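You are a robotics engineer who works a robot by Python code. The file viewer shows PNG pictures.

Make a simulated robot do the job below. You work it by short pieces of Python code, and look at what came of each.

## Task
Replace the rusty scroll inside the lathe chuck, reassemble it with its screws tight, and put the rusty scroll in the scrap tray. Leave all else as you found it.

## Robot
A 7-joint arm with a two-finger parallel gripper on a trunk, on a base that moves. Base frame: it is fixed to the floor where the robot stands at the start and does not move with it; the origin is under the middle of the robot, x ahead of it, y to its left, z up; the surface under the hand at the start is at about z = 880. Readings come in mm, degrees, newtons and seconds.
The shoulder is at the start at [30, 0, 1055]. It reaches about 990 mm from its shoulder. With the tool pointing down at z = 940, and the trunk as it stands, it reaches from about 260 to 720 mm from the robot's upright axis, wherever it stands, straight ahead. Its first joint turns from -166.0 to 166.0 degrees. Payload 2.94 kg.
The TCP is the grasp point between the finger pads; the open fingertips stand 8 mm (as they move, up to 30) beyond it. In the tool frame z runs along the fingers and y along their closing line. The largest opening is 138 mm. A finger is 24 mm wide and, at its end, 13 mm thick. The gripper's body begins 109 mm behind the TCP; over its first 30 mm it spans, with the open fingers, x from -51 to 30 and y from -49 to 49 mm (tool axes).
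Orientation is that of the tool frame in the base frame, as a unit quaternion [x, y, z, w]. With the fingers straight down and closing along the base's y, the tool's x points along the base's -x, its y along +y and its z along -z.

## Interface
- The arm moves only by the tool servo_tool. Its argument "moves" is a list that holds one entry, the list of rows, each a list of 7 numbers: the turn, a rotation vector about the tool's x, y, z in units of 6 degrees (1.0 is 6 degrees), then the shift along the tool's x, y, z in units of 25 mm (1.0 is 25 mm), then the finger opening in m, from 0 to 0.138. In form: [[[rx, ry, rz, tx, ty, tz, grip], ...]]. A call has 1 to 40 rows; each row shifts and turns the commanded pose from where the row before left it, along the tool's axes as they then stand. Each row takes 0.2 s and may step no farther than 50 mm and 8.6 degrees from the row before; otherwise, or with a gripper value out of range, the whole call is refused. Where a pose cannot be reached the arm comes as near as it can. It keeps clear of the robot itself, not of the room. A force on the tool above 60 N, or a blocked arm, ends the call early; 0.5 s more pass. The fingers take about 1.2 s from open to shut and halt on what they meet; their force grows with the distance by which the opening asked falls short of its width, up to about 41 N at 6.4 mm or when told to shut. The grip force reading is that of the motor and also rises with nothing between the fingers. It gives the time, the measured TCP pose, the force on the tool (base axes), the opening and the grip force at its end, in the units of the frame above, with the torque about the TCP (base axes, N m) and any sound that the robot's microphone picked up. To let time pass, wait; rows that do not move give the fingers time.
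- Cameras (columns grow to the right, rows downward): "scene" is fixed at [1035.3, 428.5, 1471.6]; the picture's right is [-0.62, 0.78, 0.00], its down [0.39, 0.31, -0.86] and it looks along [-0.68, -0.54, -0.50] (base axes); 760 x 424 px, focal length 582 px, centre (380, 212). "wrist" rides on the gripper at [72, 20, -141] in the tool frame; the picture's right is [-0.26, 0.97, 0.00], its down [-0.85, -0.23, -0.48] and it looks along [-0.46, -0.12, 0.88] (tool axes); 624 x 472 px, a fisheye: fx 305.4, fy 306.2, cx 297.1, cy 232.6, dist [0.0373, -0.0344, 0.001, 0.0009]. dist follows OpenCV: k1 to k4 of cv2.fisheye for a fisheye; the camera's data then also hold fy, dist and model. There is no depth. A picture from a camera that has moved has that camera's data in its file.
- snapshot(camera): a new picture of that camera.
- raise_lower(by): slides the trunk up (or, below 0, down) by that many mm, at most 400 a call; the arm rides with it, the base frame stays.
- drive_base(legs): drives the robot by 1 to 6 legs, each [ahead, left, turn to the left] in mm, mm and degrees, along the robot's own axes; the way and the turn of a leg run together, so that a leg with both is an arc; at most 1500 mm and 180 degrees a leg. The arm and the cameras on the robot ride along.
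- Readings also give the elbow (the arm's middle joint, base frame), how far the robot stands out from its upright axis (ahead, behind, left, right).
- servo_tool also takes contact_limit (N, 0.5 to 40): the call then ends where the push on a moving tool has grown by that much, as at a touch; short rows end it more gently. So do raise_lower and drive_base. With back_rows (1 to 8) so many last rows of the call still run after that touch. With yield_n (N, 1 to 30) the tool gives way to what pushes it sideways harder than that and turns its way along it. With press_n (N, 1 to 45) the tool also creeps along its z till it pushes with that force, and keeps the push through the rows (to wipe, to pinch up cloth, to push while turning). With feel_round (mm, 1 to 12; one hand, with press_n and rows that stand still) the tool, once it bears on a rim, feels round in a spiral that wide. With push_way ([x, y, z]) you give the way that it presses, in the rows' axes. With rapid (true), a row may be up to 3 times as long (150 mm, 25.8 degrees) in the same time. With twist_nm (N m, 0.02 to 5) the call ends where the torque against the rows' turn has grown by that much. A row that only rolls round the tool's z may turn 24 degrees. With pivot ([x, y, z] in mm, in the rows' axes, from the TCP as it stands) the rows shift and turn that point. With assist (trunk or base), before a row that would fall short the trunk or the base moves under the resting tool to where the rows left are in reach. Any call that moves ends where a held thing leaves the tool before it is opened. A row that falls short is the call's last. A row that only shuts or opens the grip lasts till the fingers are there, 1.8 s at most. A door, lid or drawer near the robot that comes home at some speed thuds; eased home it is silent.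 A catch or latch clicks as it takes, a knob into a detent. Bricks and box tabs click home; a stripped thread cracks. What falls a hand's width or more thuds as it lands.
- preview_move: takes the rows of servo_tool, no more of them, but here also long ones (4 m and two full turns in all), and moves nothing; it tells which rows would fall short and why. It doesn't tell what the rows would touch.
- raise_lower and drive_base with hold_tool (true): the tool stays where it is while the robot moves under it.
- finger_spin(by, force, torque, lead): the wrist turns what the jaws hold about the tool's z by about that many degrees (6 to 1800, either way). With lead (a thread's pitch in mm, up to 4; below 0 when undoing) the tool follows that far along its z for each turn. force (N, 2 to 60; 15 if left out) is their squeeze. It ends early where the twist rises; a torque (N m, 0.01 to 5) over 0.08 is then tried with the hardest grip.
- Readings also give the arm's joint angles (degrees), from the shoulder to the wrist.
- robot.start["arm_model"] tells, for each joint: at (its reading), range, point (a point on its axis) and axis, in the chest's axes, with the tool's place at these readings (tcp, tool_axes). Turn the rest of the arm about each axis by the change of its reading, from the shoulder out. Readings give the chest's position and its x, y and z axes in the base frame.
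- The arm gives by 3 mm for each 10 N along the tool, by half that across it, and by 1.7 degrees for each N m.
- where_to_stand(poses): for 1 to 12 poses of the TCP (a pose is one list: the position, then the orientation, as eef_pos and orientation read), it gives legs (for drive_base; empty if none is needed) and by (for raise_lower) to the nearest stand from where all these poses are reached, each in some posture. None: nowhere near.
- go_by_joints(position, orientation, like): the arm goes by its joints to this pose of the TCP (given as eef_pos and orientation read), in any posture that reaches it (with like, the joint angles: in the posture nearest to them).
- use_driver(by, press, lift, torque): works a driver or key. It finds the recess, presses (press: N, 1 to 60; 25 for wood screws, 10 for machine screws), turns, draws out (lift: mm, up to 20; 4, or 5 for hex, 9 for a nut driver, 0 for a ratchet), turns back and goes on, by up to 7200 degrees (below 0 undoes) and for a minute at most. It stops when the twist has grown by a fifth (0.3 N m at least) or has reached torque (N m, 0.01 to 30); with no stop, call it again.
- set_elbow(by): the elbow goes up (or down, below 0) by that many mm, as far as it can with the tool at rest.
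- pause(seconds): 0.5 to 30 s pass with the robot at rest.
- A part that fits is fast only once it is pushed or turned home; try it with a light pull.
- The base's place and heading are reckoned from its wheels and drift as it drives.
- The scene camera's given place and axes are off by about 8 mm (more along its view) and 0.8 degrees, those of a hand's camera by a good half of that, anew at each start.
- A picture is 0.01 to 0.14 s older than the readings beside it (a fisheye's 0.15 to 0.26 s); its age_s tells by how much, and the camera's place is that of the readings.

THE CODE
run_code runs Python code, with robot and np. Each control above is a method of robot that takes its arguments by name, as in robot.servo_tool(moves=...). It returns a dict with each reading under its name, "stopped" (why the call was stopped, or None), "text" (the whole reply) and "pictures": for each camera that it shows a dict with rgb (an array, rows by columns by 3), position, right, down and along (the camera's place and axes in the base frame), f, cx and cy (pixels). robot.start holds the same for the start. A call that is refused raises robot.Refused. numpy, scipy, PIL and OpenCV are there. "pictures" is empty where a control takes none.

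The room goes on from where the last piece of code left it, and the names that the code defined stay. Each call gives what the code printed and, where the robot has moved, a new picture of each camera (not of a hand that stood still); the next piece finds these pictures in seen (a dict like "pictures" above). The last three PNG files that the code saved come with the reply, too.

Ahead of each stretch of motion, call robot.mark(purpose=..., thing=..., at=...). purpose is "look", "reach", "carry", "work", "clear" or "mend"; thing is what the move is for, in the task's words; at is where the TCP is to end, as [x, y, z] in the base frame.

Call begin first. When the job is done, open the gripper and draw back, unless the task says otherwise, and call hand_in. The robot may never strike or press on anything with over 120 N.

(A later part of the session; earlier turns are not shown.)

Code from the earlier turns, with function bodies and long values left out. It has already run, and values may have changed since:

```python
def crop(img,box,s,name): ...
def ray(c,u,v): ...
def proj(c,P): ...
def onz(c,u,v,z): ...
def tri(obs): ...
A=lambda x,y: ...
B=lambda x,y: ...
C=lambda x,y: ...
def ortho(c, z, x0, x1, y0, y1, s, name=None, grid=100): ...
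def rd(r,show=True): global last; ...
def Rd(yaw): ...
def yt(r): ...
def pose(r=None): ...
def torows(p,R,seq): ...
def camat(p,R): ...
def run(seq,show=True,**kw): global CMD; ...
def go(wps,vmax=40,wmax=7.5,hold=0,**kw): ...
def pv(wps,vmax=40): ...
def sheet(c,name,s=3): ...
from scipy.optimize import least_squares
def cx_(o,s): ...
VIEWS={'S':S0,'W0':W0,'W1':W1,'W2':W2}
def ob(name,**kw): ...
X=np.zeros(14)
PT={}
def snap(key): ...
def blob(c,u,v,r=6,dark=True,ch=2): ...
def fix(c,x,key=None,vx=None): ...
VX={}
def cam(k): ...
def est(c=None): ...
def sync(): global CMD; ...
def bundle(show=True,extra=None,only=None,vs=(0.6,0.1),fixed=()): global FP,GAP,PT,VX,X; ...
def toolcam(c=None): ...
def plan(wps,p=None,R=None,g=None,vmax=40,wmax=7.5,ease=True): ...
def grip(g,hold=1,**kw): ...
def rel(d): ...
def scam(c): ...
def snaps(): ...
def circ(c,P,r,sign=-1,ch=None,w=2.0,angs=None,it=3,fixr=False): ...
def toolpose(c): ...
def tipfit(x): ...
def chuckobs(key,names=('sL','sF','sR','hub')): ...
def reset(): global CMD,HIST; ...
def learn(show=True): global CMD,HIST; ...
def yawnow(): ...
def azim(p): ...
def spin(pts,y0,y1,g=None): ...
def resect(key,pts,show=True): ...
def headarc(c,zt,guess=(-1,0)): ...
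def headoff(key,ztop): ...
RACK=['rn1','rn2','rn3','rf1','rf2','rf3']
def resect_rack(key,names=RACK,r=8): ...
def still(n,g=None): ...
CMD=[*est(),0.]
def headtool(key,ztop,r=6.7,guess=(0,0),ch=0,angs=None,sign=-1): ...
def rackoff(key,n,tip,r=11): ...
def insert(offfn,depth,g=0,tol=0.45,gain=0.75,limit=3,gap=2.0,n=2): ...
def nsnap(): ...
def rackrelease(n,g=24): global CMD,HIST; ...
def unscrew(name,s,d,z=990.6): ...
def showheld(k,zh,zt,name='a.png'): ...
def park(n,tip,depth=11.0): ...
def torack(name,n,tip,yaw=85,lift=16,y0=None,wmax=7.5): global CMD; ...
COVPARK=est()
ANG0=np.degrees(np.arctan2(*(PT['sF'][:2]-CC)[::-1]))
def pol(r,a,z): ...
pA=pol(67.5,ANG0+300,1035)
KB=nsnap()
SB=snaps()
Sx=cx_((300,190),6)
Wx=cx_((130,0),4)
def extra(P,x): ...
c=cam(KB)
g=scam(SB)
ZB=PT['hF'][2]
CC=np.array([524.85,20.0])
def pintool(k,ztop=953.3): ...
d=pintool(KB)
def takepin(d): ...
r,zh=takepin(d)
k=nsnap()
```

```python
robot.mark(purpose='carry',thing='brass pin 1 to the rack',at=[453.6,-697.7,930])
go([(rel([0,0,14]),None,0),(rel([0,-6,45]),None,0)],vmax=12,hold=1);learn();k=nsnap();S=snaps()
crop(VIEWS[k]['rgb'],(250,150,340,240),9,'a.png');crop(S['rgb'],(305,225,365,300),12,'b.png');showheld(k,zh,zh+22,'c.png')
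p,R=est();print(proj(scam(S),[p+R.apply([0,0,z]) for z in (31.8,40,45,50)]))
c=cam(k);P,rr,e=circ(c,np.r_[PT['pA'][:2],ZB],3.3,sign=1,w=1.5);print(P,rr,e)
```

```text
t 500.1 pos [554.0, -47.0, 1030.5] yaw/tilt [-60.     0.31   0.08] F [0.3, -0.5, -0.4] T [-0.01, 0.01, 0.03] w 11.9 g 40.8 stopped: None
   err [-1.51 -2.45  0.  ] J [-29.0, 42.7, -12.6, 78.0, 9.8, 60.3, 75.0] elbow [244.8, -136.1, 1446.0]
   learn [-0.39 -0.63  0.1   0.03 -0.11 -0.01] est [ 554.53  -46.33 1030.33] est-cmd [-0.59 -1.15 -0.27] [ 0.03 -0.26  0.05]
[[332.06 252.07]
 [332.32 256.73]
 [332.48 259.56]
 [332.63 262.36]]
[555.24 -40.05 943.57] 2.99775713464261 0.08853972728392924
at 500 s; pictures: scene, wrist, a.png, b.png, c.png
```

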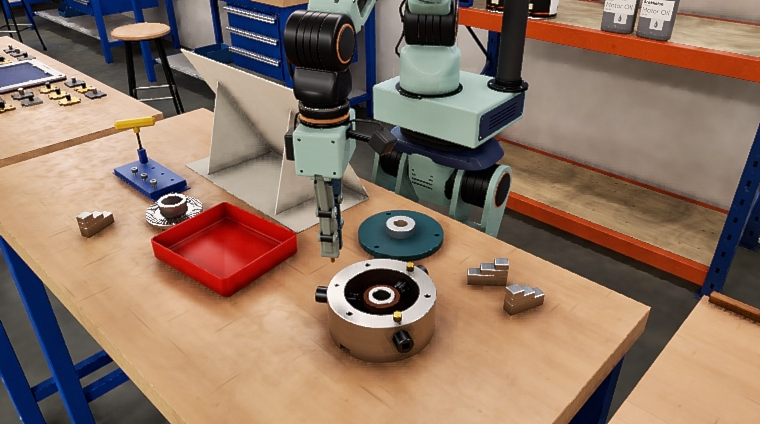

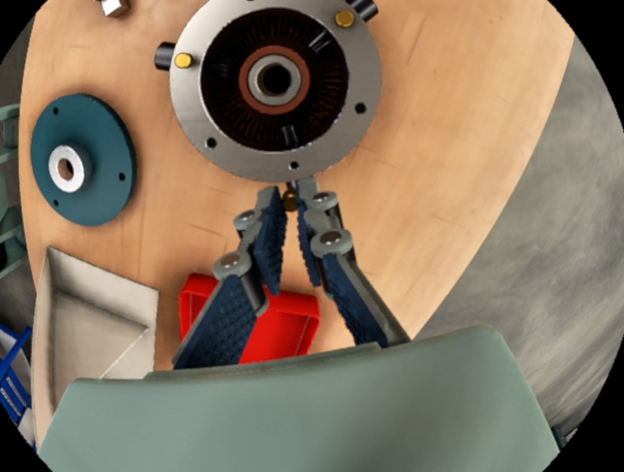

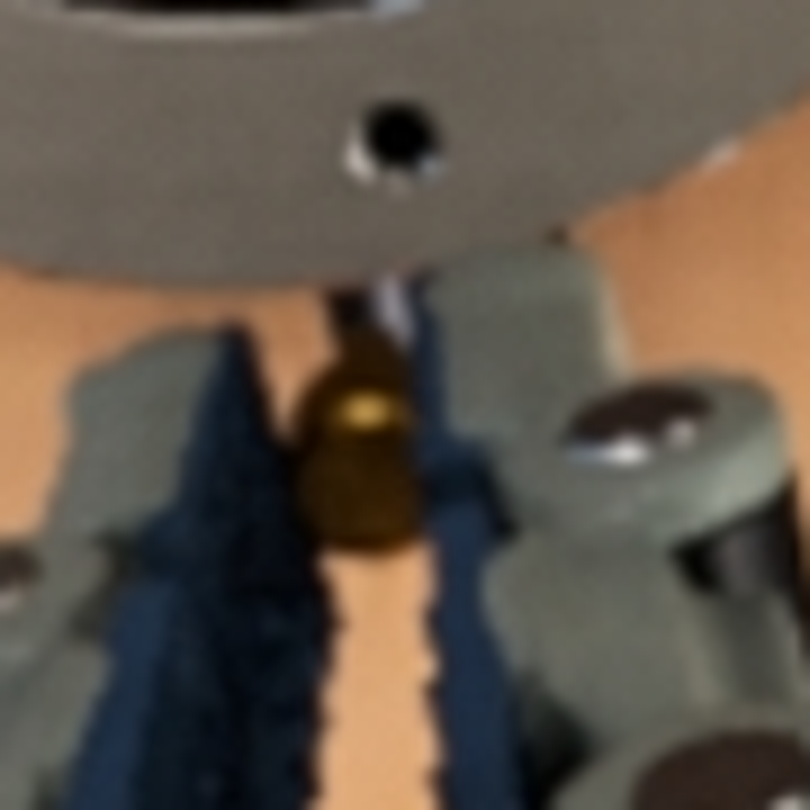

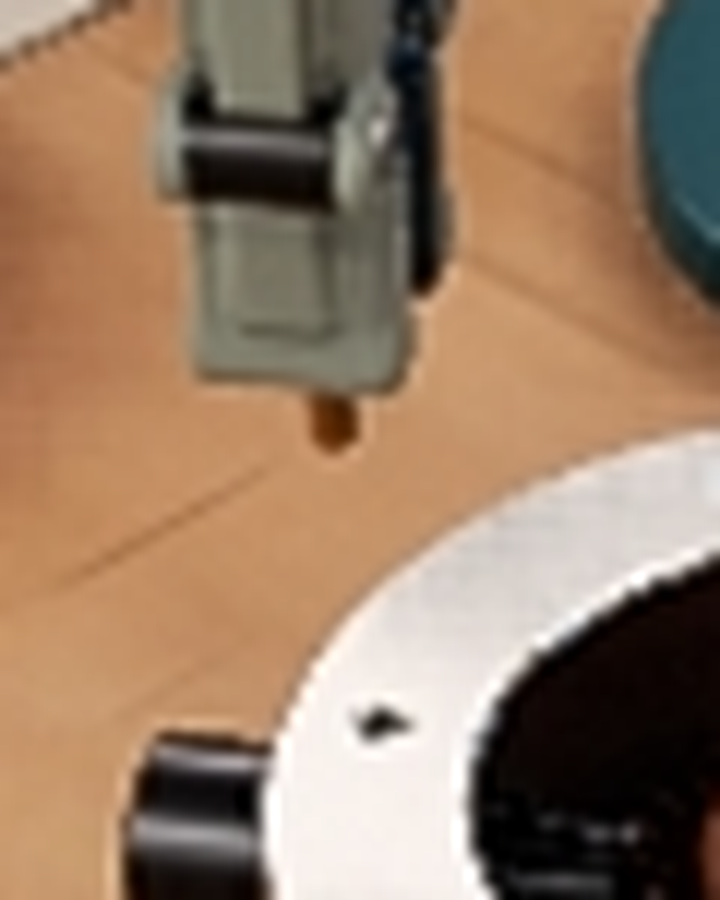

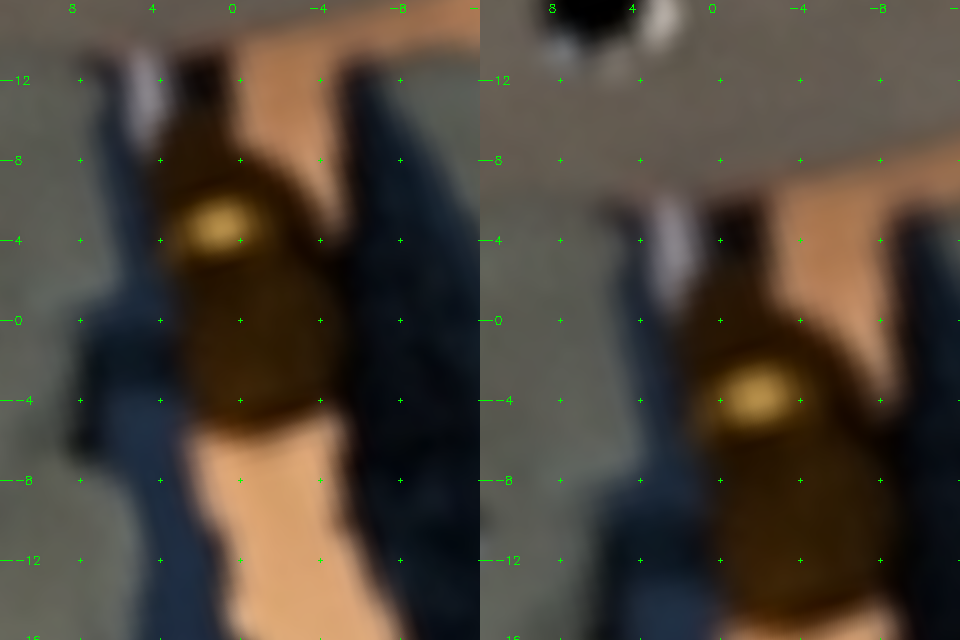

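```python
PTIP=np.array([0,0,47.8])
def pin2rack(n,tip,first=None):
    h=PT[n];tgt=np.array([h[0],h[1]+1,h[2]+9])-Rd(-95).apply(tip);y0=yawnow()
    wp=(first or [])+[((535,-260,1045),Rd(y0+(-95-y0)*0.5),0),((500,-500,1025),Rd(-95),0),((tgt[0]+6,tgt[1]+35,1000),Rd(-95),0),((tgt[0],tgt[1]+3,tgt[2]+25),Rd(-95),0),(tgt,Rd(-95),0)]
    r=go(wp,hold=1)
    if not r['stopped']: learn()
pin2rack('rn3',PTIP);k=nsnap();d=rackoff(k,'rn3',PTIP);showheld(k,24.7,47.8)
c=cam(k)
for n in ('rf1','rf2','rf3'):
    P,rr,e=circ(c,PT[n]+[0,0,12.7],6.6,ch=0);print(n,P-PT[n],rr,e)
crop(VIEWS[k]['rgb'],(200,20,420,240),5,'b.png')
```

```text
t 504.2 pos [454.5, -698.1, 951.1] yaw/tilt [-94.46   0.16  -0.01] F [-0.5, 0.5, -0.4] T [0.01, 0.0, 0.01] w 11.9 g 40.1 stopped: None
   err [ 0.87 -1.46 -1.6 ] J [33.0, 56.5, -21.5, 68.2, 21.1, 58.8, 38.3] elbow [264.5, -439.4, 1374.7]
   learn [ 1.24 -0.23 -0.94  0.07 -0.04  0.11] est [ 454.85 -697.6   951.15] est-cmd [-0.02 -0.73 -0.61] [-0.06 -0.15  0.37]
V31 VX [-0.51 -0.44  1.69 -0.05  0.06  0.01] ['rn1', 'rn2'] rms px 0.09855741749166627
hole - tip [-1.08 -0.02 -9.25] true-cmd [-0.3  -0.73  1.19]
rf1 [-0.5   1.12 12.7 ] 6.656882514407229 0.09831184565468334
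rf2 [-1.07  0.86 12.7 ] 6.6414666187108455 0.07490917316311195
rf3 [-0.76 -0.44 12.7 ] 6.693303810660014 0.09901795861860563
at 504 s; pictures: scene, wrist, a.png, b.png
```

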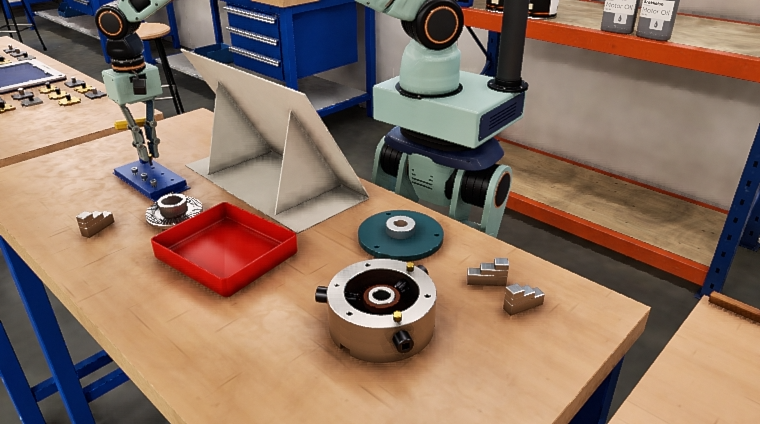

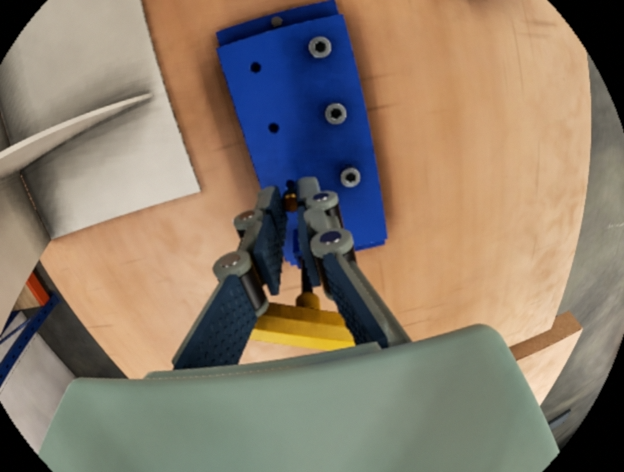

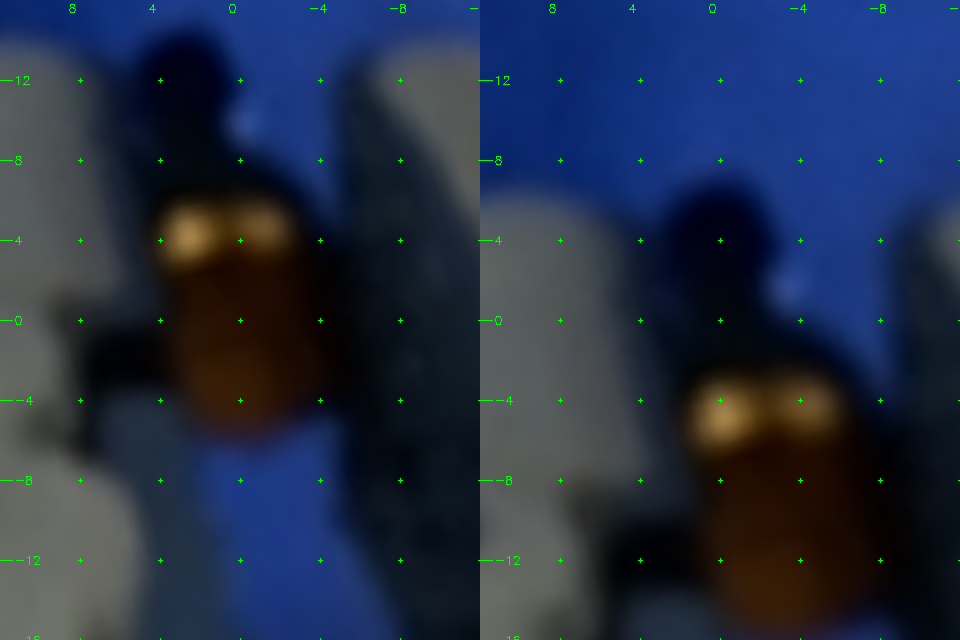

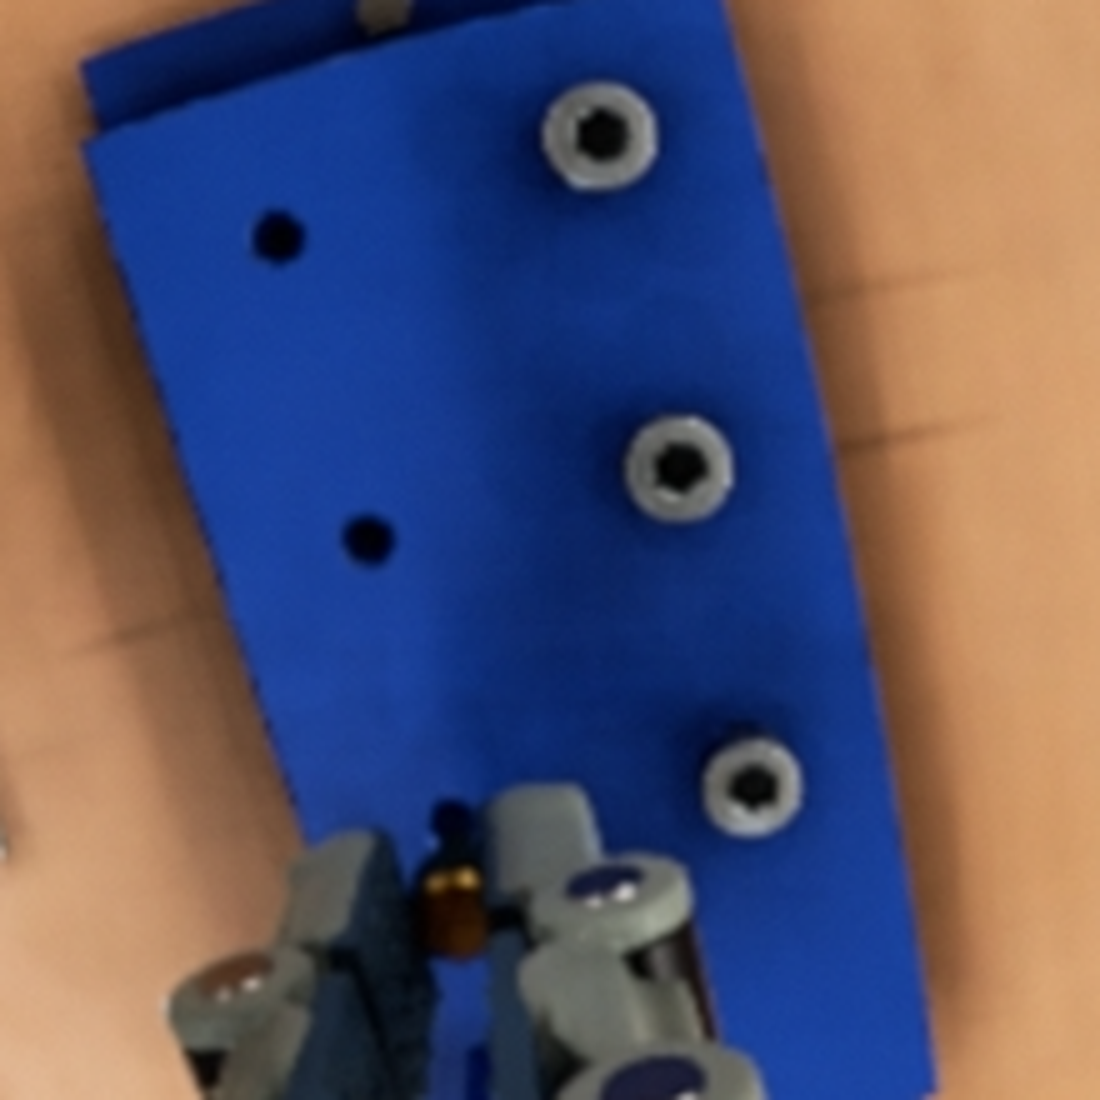

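```python
HEADS={}
for n in ('rf1','rf2','rf3'): HEADS[n]=circ(c,PT[n]+[0,0,12.7],6.6,ch=0)[0]
def resect_rack(key,names=RACK,r=8):
    c=cam(key);ob_=[]
    for n in names:
        uv=proj(c,PT[n])[0]
        if not(r<uv[0]<623-r and r+1<uv[1]<470-r): continue
        if 215<uv[0]<360 and uv[1]>185: continue
        try: b=np.array(blob(c,*uv,r=r))
        except Exception: continue
        if np.hypot(*(b-uv))<6: ob_.append((n,PT[n],b))
    for n,P in HEADS.items():
        uv=proj(c,P)[0]
        if not(14<uv[1]<400): continue
        Q,rr,e=circ(c,P,6.65,ch=0,w=2.5)
        if e<0.3 and abs(rr-6.65)<0.4: ob_.append(('h'+n,P,proj(c,Q)[0]))
    def res(v):
        cc=fix(VIEWS[key],X,key,v)
        return np.r_[np.concatenate([(proj(cc,P)[0]-uv)/0.2 for n,P,uv in ob_]),v[:3]/0.9,v[3:]/0.15]
    s=least_squares(res,np.zeros(6),loss='soft_l1');VX[key]=s.x;print(key,'VX',s.x,[o[0] for o in ob_],'rms px',round(np.std(s.fun[:-6])*.2,2))
    return cam(key)
def topin(name,P,yaw,y0=-95):
    robot.mark(purpose='reach',thing=name,at=[round(float(P[0]),1),round(float(P[1]),1),977.5])
    wp=[(rel([0,0,28]),None,24),(rel([14,45,75]),None,24),((510,-480,1030),Rd(y0),24),((max(525,P[0]),-200,1040),Rd((y0+yaw)/2),24),((P[0],P[1]-14,1025),Rd(yaw),24),((P[0]-0.3,P[1]-1,997),Rd(yaw),24)]
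    go(wp,hold=1);learn();return pintool(nsnap())
def takepin(d):
    go([(np.r_[CMD[0][:2]+0.75*d[:2],977.5],None,24)],vmax=10,hold=1);d=pintool(nsnap())
    if np.hypot(*d[:2])>1.3: go([(rel(0.7*d),None,24)])
    grip(0,hold=0);zh=est()[0][2]-953.3;print('head top in tool',zh)
    r=go([(rel([0,0,16]),None,0)],vmax=4,contact_limit=8);return r,zh
if park('rn3',PTIP,depth=10.5):
    rackrelease('rn3');d=topin('brass pin 2',PT['pB'],-85)
crop(snaps()['rgb'],(100,130,210,215),9,'b.png')
```

```text
V32 VX [-0.51 -0.44  1.71 -0.04  0.05  0.01] ['rn1', 'rn2', 'hrf1', 'hrf2', 'hrf3'] rms px 0.06
hole - tip [-1.08 -0.02 -9.27] true-cmd [-0.3  -0.73  1.21]
V33 VX [ 0.43 -0.53  0.08 -0.05 -0.01  0.02] ['rn1', 'rn2', 'hrf1', 'hrf2', 'hrf3'] rms px 0.21
hole - tip [-1.25 -0.18 -3.72] true-cmd [ 0.68 -0.49  0.02]
V34 VX [ 0.78  0.36 -0.4   0.02 -0.05  0.07] ['rn1', 'rn2', 'hrf1', 'hrf2', 'hrf3'] rms px 0.17
hole - tip [-0.52 -0.31 -1.73] true-cmd [ 0.79 -0.27 -0.25]
t 506.3 pos [451.9, -698.6, 944.1] yaw/tilt [-94.46   0.32  -0.01] F [0.3, 0.3, -1.0] T [0.0, 0.01, 0.01] w 11.9 g 41.4 stopped: stopped in row 3: the force on the tool changed by as much as was asked; the commanded pose now lies on the row's line, as far along as the tool got
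time: 506.3
eef_pos: [451.9, -698.6, 944.1]
orientation: [0.734, 0.679, 0.002, 0.002]
contact_force: [0.3, 0.3, -1.0]
ft_torque: [0.0, 0.01, 0.01]
width: 11.9
grip_force: 41.4
joint angles: [33.1, 56.8, -21.3, 68.9, 21.3, 57.8, 37.9]
elbow: [270.6, -444.0, 1372.4]
joints allow a turn about the tool's z of: [150.0, -250.0]
trunk travel left (down, up): [-424.0, 29.0]
robot x, y, heading: [-25.4, -257.0, 0.2]
stands out: [523.0, 283.0, 283.0, 492.0]
chest position: [-22.1, -258.4, 1203.4]
chest axes: [[1.0, 0.0022, 0.0], [-0.0022, 1.0, -0.0001], [0.0, 0.0001, 1.0]]
stopped in row 3: the force on the tool changed by as much as was asked; the commanded pose now lies on the row's line, as far along as the tool got
tip below top by -0.2838139980544838
t 510.6 pos [451.9, -697.4, 930.8] yaw/tilt [-95.1    0.28   0.88] F [-0.7, 0.5, 0.1] T [0.01, -0.01, 0.02] w 11.9 g 41.5 stopped: stopped in row 3: it sank and bears again, or is held from two sides; the commanded pose is now the measured one
: [270.6, -448.6, 1365.1]
joints allow a turn about the tool's z of: [150.0, -250.0]
the tool went since the first touch: [0.2, -0.1, -13.2]
trunk travel left (down, up): [-424.0, 29.0]
robot x, y, heading: [-25.4, -257.0, 0.2]
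stands out: [524.0, 283.0, 283.0, 495.0]
chest position: [-22.1, -258.5, 1203.4]
chest axes: [[1.0, 0.0022, 0.0], [-0.0022, 1.0, 0.0], [0.0, 0.0, 1.0]]
stopped in row 3: it sank and bears again, or is held from two sides; the commanded pose is now the measured one
tip below top by 12.985418400059302
V35 VX [ 0.05  0.11 -1.48  0.05  0.01 -0.  ] ['rn1', 'rn2', 'hrf1', 'hrf2', 'hrf3'] rms px 0.2
released at [ 453.26 -698.21  929.21] [ 452.64 -697.83  930.72]
t 516.3 pos [558.6, 76.5, 994.5] yaw/tilt [-85.22   0.16   0.01] F [-0.1, -0.3, 0.4] T [-0.03, 0.02, 0.0] w 24.2 g 0.1 stopped: None
   err [-2.12  0.82 -2.5 ] J [-39.2, 55.8, -16.1, 60.3, 14.5, 65.6, 109.1] elbow [256.2, -65.5, 1378.3]
   learn [-1.15  0.65 -2.18 -0.14 -0.06  0.04] est [559.09  76.74 994.41] est-cmd [-0.47  0.41 -0.4 ] [ 0.1  -0.07 -0.24]
head in tool [ 0.12  0.78 41.11] r 6.11 e 0.13 -> move [0.77 0.19 0.  ]
at 516 s; pictures: scene, wrist, b.png
```

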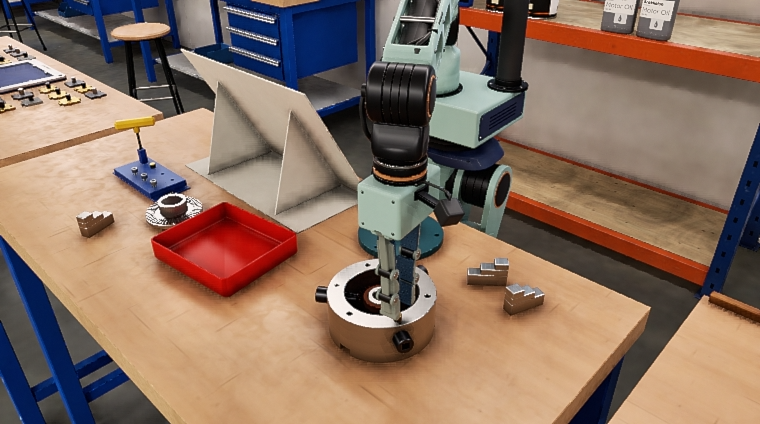

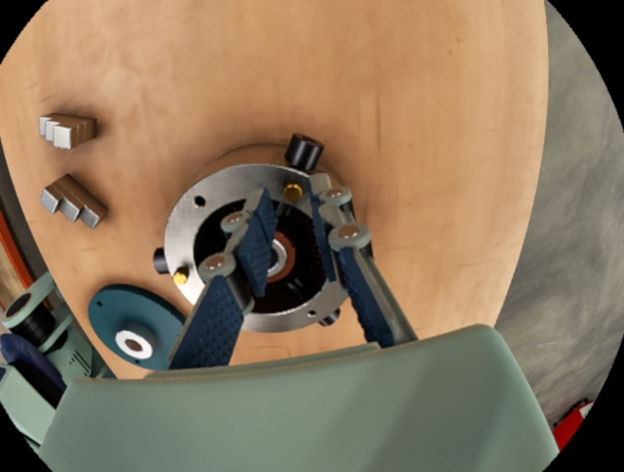

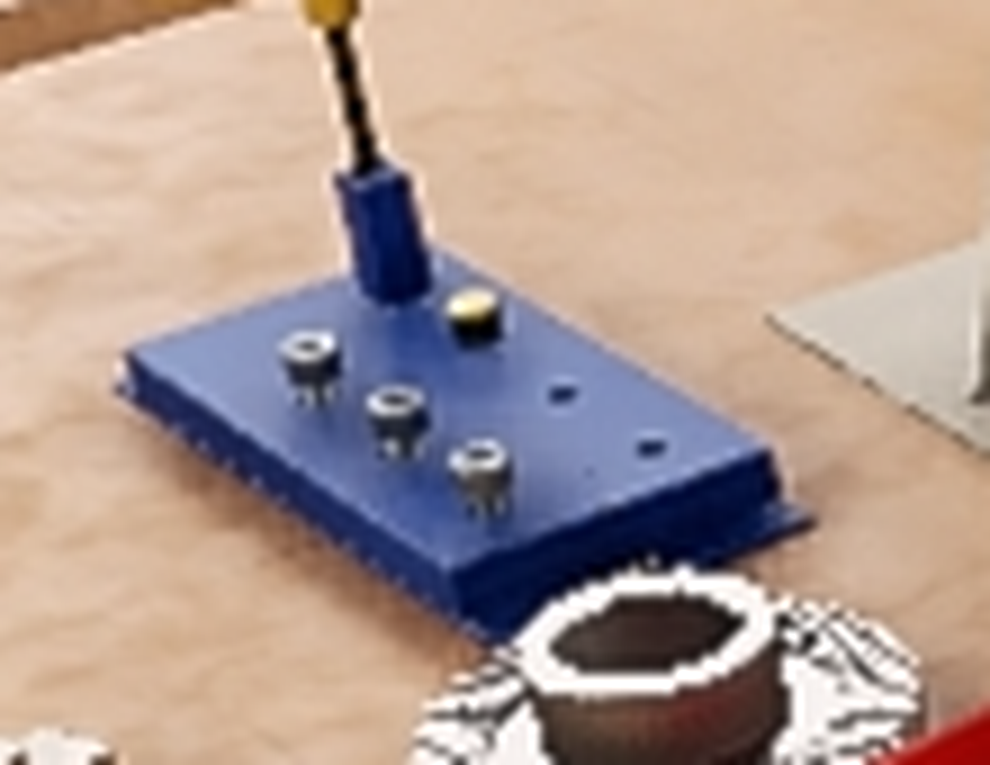

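```python
def park(n,tip,depth=11.0):
    r=insert(lambda:rackoff(nsnap(),n,tip),depth=depth,tol=0.5,n=1,gain=0.9,gap=1.0)
    zt=est()[0][2]-tip[2];print('tip below top by',PT[n][2]-zt)
    if PT[n][2]-zt<4:
        r=rd(robot.servo_tool(moves=still(3,0),press_n=4,feel_round=2.5));CMD[0],CMD[1]=pose()
        zt=est()[0][2]-tip[2];print('tip below top by',PT[n][2]-zt)
    return PT[n][2]-zt>6
def run(seq,show=True,**kw):
    global CMD
    r=None
    for i in range(0,len(seq),40):
        part=seq[i:i+40]
        r=robot.servo_tool(moves=[torows(CMD[0],CMD[1],part)],**kw)
        rd(r,show or bool(r['stopped']))
        if 'sound' in r['text'] or 'heard' in r['text']: print([l for l in r['text'].split('\n') if 'sound' in l or 'heard' in l])
        if r['stopped']:
            CMD=[*pose(r),part[-1][2]]; return r
        CMD=[part[-1][0],part[-1][1],part[-1][2]]
    if show: print('   err',np.array(r['eef_pos'])-CMD[0],'J',r['joint angles'])
    return r
r,zh=takepin(d);assert not r['stopped'] and r['width']>10
robot.mark(purpose='carry',thing='brass pin 2 to the rack',at=[457.2,-656,930])
PTIP=np.array([0,0,zh+23]);pin2rack('rn2',PTIP,first=[(rel([0,-8,40]),None,0)])
k=nsnap();showheld(k,zh,zh+23);d=rackoff(k,'rn2',PTIP)
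```

```text
t 517.4 pos [562.8, 75.4, 977.4] yaw/tilt [-85.22   0.16   0.17] F [0.3, 0.2, -0.1] T [0.03, 0.02, 0.0] w 24.2 g 0.2 stopped: None
   err [ 2.66 -1.08 -0.1 ] J [-38.9, 57.1, -15.9, 60.3, 14.8, 64.1, 108.9]
head in tool [ 0.51 -0.36 24.94] r 6.08 e 0.25 -> move [-0.4   0.47 -0.  ]
t 518.2 pos [561.0, 76.4, 978.4] yaw/tilt [-85.06   0.08   0.08] F [-1.8, 0.5, 0.4] T [0.02, 0.04, 0.01] w 11.9 g 41.1 stopped: None
   err [ 0.86 -0.08  0.9 ] J [-38.9, 57.1, -15.9, 60.3, 14.8, 64.2, 108.9]
head top in tool 25.43032019099337
t 519.7 pos [562.0, 74.8, 995.5] yaw/tilt [-85.22   0.32   0.01] F [-0.8, 0.1, -0.2] T [-0.01, -0.05, 0.02] w 11.9 g 40.9 stopped: None
   err [ 1.86 -1.68  2.  ] J [-38.8, 55.7, -16.1, 59.8, 14.5, 65.9, 108.9]
t 524.6 pos [457.2, -652.3, 956.5] yaw/tilt [-94.78   0.24  -0.09] F [0.0, -0.9, 0.3] T [0.05, -0.01, -0.01] w 11.9 g 41.0 stopped: None
   err [-0.    2.63  3.16] J [28.5, 51.6, -21.3, 77.1, 20.4, 55.0, 40.9]
   learn [ 0.    0.76  1.2  -0.07 -0.04  0.01] est [ 457.1  -652.63  956.19] est-cmd [-0.1   1.54  1.66] [ 0.03 -0.11  0.14]
V38 VX [ 0.52 -0.86 -2.23 -0.02 -0.02  0.14] ['rn1', 'hrf1', 'hrf2', 'hrf3'] rms px 0.13
hole - tip [-0.3  -2.13 -9.31] true-cmd [ 0.23  0.38 -0.89]
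at 525 s; pictures: scene, wrist, a.png
```

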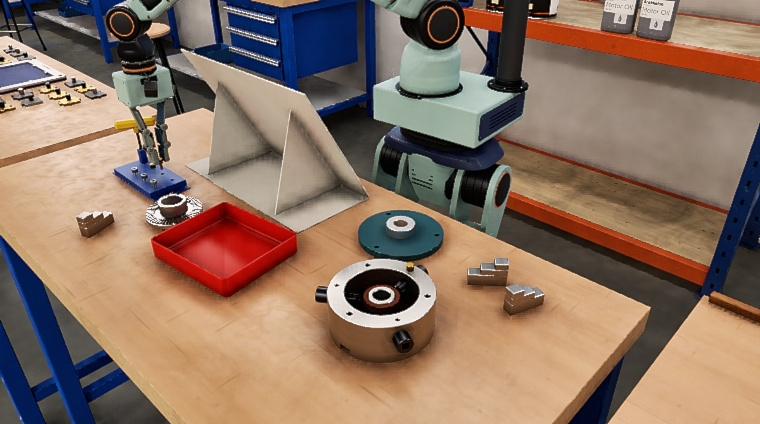

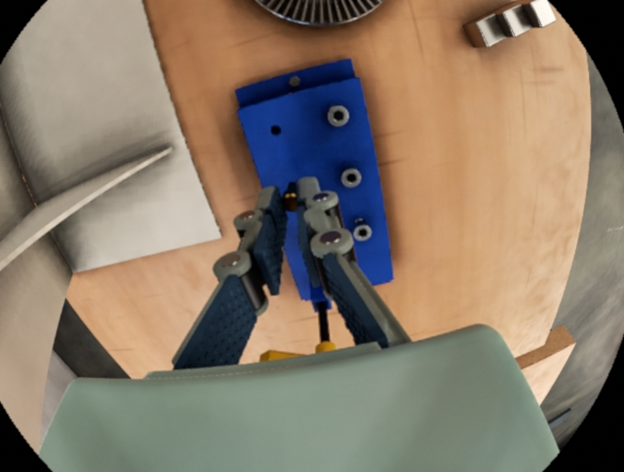

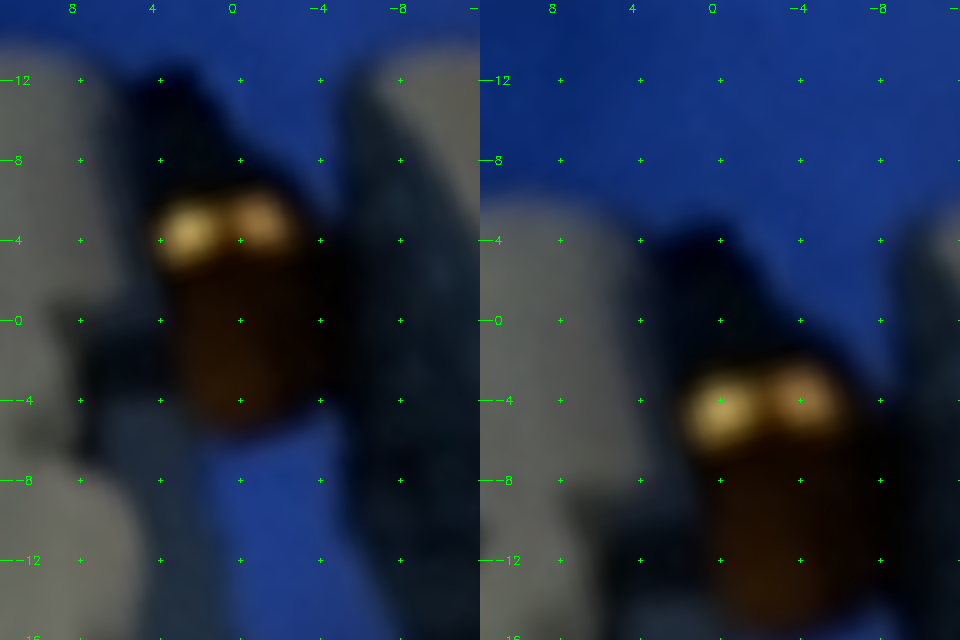

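```python
ok=park('rn2',PTIP,depth=10.5)
if ok:
    rackrelease('rn2');d=topin('brass pin 3',PT['pC'],-85)
    r,zh=takepin(d);assert not r['stopped'] and r['width']>10
    robot.mark(purpose='carry',thing='brass pin 3 to the rack',at=[460.7,-614.2,930])
    PTIP=np.array([0,0,zh+23]);pin2rack('rn1',PTIP,first=[(rel([4,-8,40]),None,0)])
    k=nsnap();showheld(k,zh,zh+23);d=rackoff(k,'rn1',PTIP)
crop(snaps()['rgb'],(100,130,210,215),9,'b.png')
```

```text
V39 VX [ 0.52 -0.85 -2.22 -0.02 -0.02  0.14] ['rn1', 'hrf1', 'hrf2', 'hrf3'] rms px 0.13
hole - tip [-0.31 -2.13 -9.32] true-cmd [ 0.23  0.39 -0.88]
V40 VX [ 0.45 -1.01 -3.19 -0.03 -0.02  0.17] ['rn1', 'hrf1', 'hrf2', 'hrf3'] rms px 0.11
hole - tip [ 0.16  0.97 -3.3 ] true-cmd [ 0.04 -0.83 -1.9 ]
t 526.6 pos [457.4, -656.9, 945.8] yaw/tilt [-94.94   0.08  -0.08] F [0.2, 0.1, 0.4] T [0.0, -0.03, 0.04] w 11.9 g 40.6 stopped: stopped in row 4: the force on the tool changed by as much as was asked; the commanded pose now lies on the row's line, as far along as the tool got
tip below top by -1.0320962519700743
t 532.0 pos [456.8, -654.7, 931.5] yaw/tilt [-94.94  -0.43  -0.55] F [-0.1, 0.5, 0.5] T [-0.04, 0.0, -0.01] w 11.9 g 41.1 stopped: stopped in row 3: it sank and bears again, or is held from two sides; the commanded pose is now the measured one
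tip below top by 13.86562136219834
V41 VX [ 0.87 -0.86 -0.68 -0.02 -0.02  0.13] ['rn1', 'hrf1', 'hrf3'] rms px 0.2
released at [ 457.27 -655.79  928.75] [ 456.47 -654.77  930.47]
t 537.1 pos [456.6, 21.2, 999.8] yaw/tilt [-85.22   0.24   0.09] F [-0.1, -0.1, -0.8] T [0.0, 0.0, -0.02] w 24.1 g 0.0 stopped: None
   err [-0.85 -0.45  2.8 ] J [-43.4, 37.3, -15.8, 94.3, 12.3, 49.8, 108.0]
   learn [-0.42 -0.46  2.38  0.15 -0.14 -0.01] est [456.71  20.92 999.96] est-cmd [-0.32 -0.28  0.57] [-0.13 -0.12 -0.16]
head in tool [ 2.44  0.39 46.66] r 5.96 e 0.2 -> move [0.17 2.47 0.01]
t 538.2 pos [457.9, 24.1, 975.2] yaw/tilt [-85.22   0.23   0.25] F [0.2, -0.4, 1.5] T [0.03, 0.0, 0.01] w 24.1 g 0.1 stopped: None
   err [ 0.74  1.06 -2.3 ] J [-42.8, 39.8, -15.1, 94.4, 13.2, 47.2, 107.4]
head in tool [ 0.79 -1.53 22.15] r 5.91 e 0.3 -> move [-1.59  0.65 -0.  ]
t 538.7 pos [457.4, 22.8, 974.7] yaw/tilt [-85.22   0.23   0.25] F [0.2, 0.1, 0.1] T [-0.04, 0.0, -0.01] w 24.1 g 0.0 stopped: None
   err [ 1.35 -0.7  -2.8 ] J [-42.9, 39.8, -15.1, 94.6, 13.2, 47.0, 107.5]
t 539.5 pos [456.8, 23.9, 975.7] yaw/tilt [-85.22   0.16   0.17] F [-2.7, -0.2, -0.5] T [-0.01, 0.03, -0.02] w 12.1 g 40.8 stopped: None
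   err [ 0.75  0.4  -1.8 ] J [-43.0, 39.7, -15.1, 94.6, 13.2, 47.3, 107.5]
head top in tool 22.061790818141162
t 540.9 pos [458.3, 24.3, 991.9] yaw/tilt [-85.22   0.32   0.18] F [0.1, -0.4, -0.4] T [-0.04, -0.03, 0.0] w 12.1 g 40.8 stopped: None
   err [ 2.25  0.8  -1.6 ] J [-43.4, 38.1, -15.6, 94.2, 12.6, 49.0, 108.0]
t 545.4 pos [462.0, -614.3, 951.1] yaw/tilt [-94.94   0.06  -0.41] F [-0.5, 0.1, 0.2] T [-0.01, -0.02, 0.0] w 12.1 g 40.9 stopped: None
   err [ 1.3  -1.04  1.13] J [24.4, 49.1, -21.0, 83.3, 20.2, 51.1, 43.5]
   learn [ 0.74 -0.19  0.41 -0.06 -0.01  0.05] est [ 462.36 -613.79  950.54] est-cmd [ 0.92 -0.35  0.16] [-0.27 -0.03  0.07]
V44 VX [ 0.33 -2.   -1.21  0.02 -0.03  0.07] ['hrf1', 'hrf3'] rms px 0.1
hole - tip [-2.62  1.03 -7.68] true-cmd [ 1.82 -1.66 -1.73]
at 545 s; pictures: scene, wrist, a.png, b.png
```

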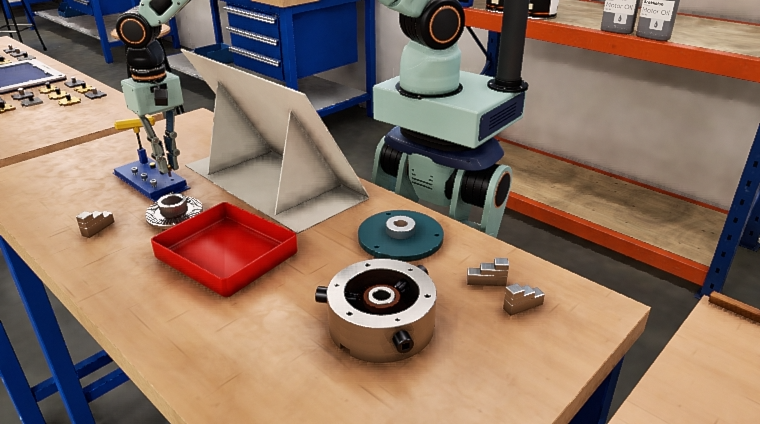

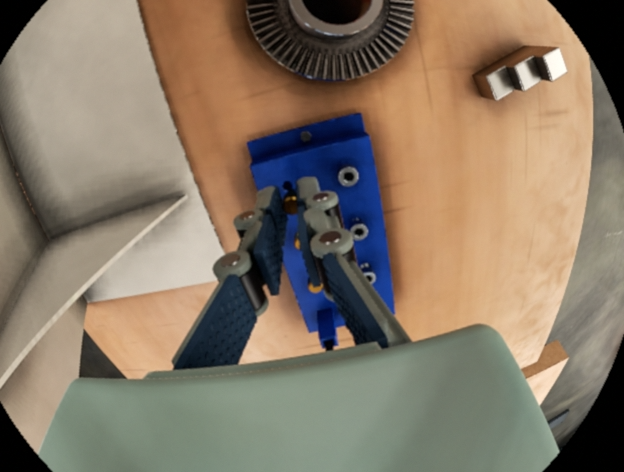

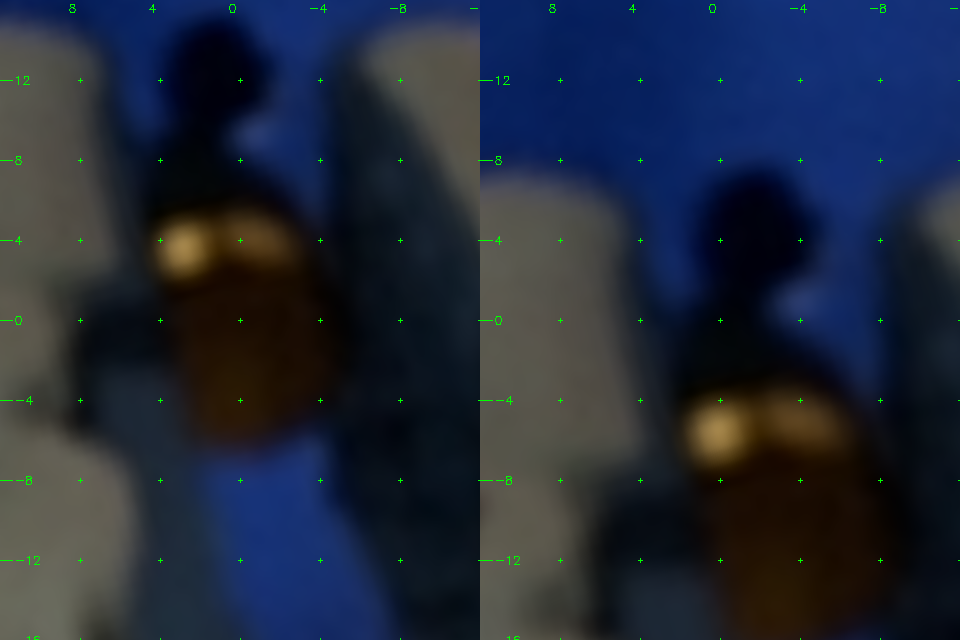

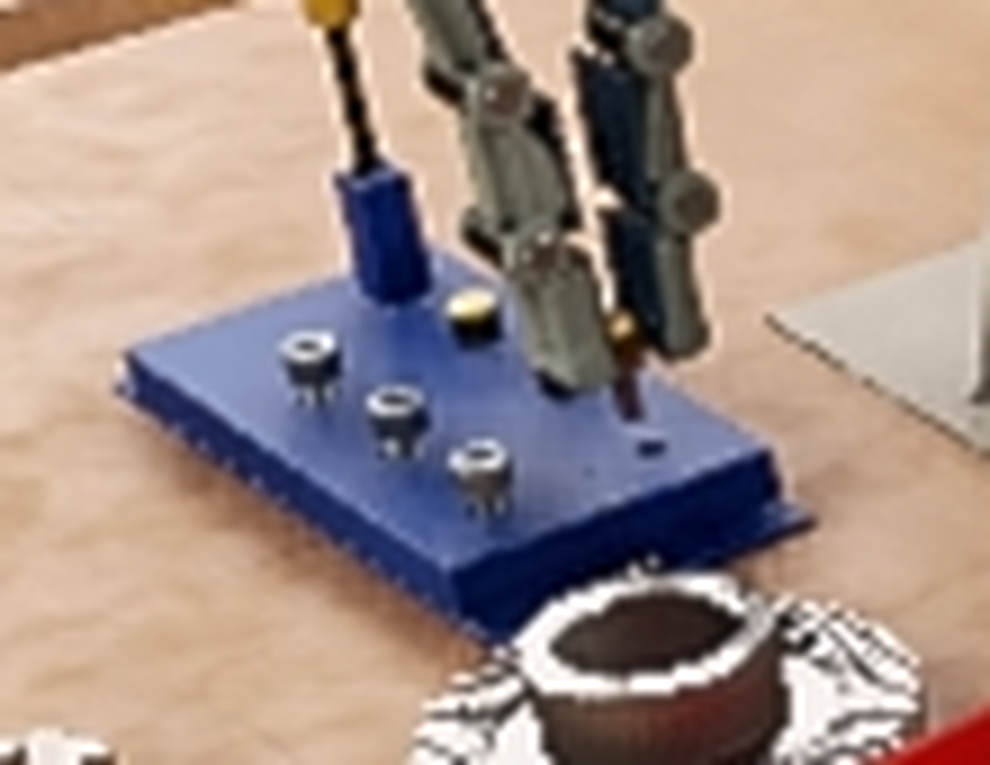

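```python
PTIP=np.array([-0.9,0,45.2])
ok=park('rn1',PTIP,depth=10.5)
AA,AB,AC=ANG0+300-360,ANG0+60,ANG0+180
for n,a in (('qA',AA),('qB',AB),('qC',AC)): PT[n]=pol(67.5,a,ZB)
if ok:
    rackrelease('rn1');P=pol(94.5,AA,950)
    robot.mark(purpose='reach',thing='pinion 1',at=P.round(1).tolist())
    wp=[(rel([0,0,28]),None,24),(rel([14,45,75]),None,24),((515,-450,1025),Rd(-88),36),((560,-200,1030),Rd(-70),36),((P[0],P[1]-10,1015),Rd(AA),36),((P[0],P[1]-0.5,985),Rd(AA),36)]
    go(wp,hold=1);learn();KP=nsnap()
    g=dict(cam(KP));g['rgb']=(255*(g['rgb']/255.)**0.55).astype(np.uint8);ortho(g,925,500,620,-100,20,9,'a.png',10)
crop(snaps()['rgb'],(100,130,210,215),9,'b.png')
```

```text
V45 VX [ 0.33 -1.98 -1.21  0.02 -0.03  0.08] ['hrf1', 'hrf3'] rms px 0.1
hole - tip [-2.55  1.92 -7.55] true-cmd [ 1.83 -1.65 -1.73]
V46 VX [ 0.77 -1.57  1.32 -0.18 -0.06 -0.01] ['hrf1', 'hrf2'] rms px 0.06
hole - tip [-1.42  0.78 -6.01] true-cmd [ 3.01 -2.03  0.66]
t 547.5 pos [460.2, -612.9, 930.5] yaw/tilt [-94.94  -0.01  -0.16] F [0.3, -1.2, -0.7] T [-0.02, 0.0, 0.01] w 12.1 g 40.9 stopped: None
   err [ 1.77 -1.57  0.56] J [24.7, 50.6, -20.4, 84.2, 20.8, 48.7, 43.0]
tip below top by 10.485340229602002
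V47 VX [-0.15 -0.24 -0.88  0.04  0.01  0.03] ['hrf1', 'hrf2'] rms px 0.1
released at [ 460.28 -612.13  929.85] [ 460.25 -612.37  930.62]
t 552.2 pos [568.2, -64.0, 986.5] yaw/tilt [-62.67  -0.12  -0.2 ] F [0.2, 0.8, 0.6] T [-0.01, -0.01, 0.0] w 35.7 g 0.0 stopped: None
   err [-0.5   0.21  1.5 ] J [-26.4, 47.3, -11.9, 77.3, 10.4, 56.6, 75.4]
   learn [ 0.29  0.34  0.83  0.02  0.03 -0.07] est [568.6  -63.39 986.51] est-cmd [-0.38  0.48  0.67] [-0.22  0.1  -0.25]
at 552 s; pictures: scene, wrist, a.png, b.png
```

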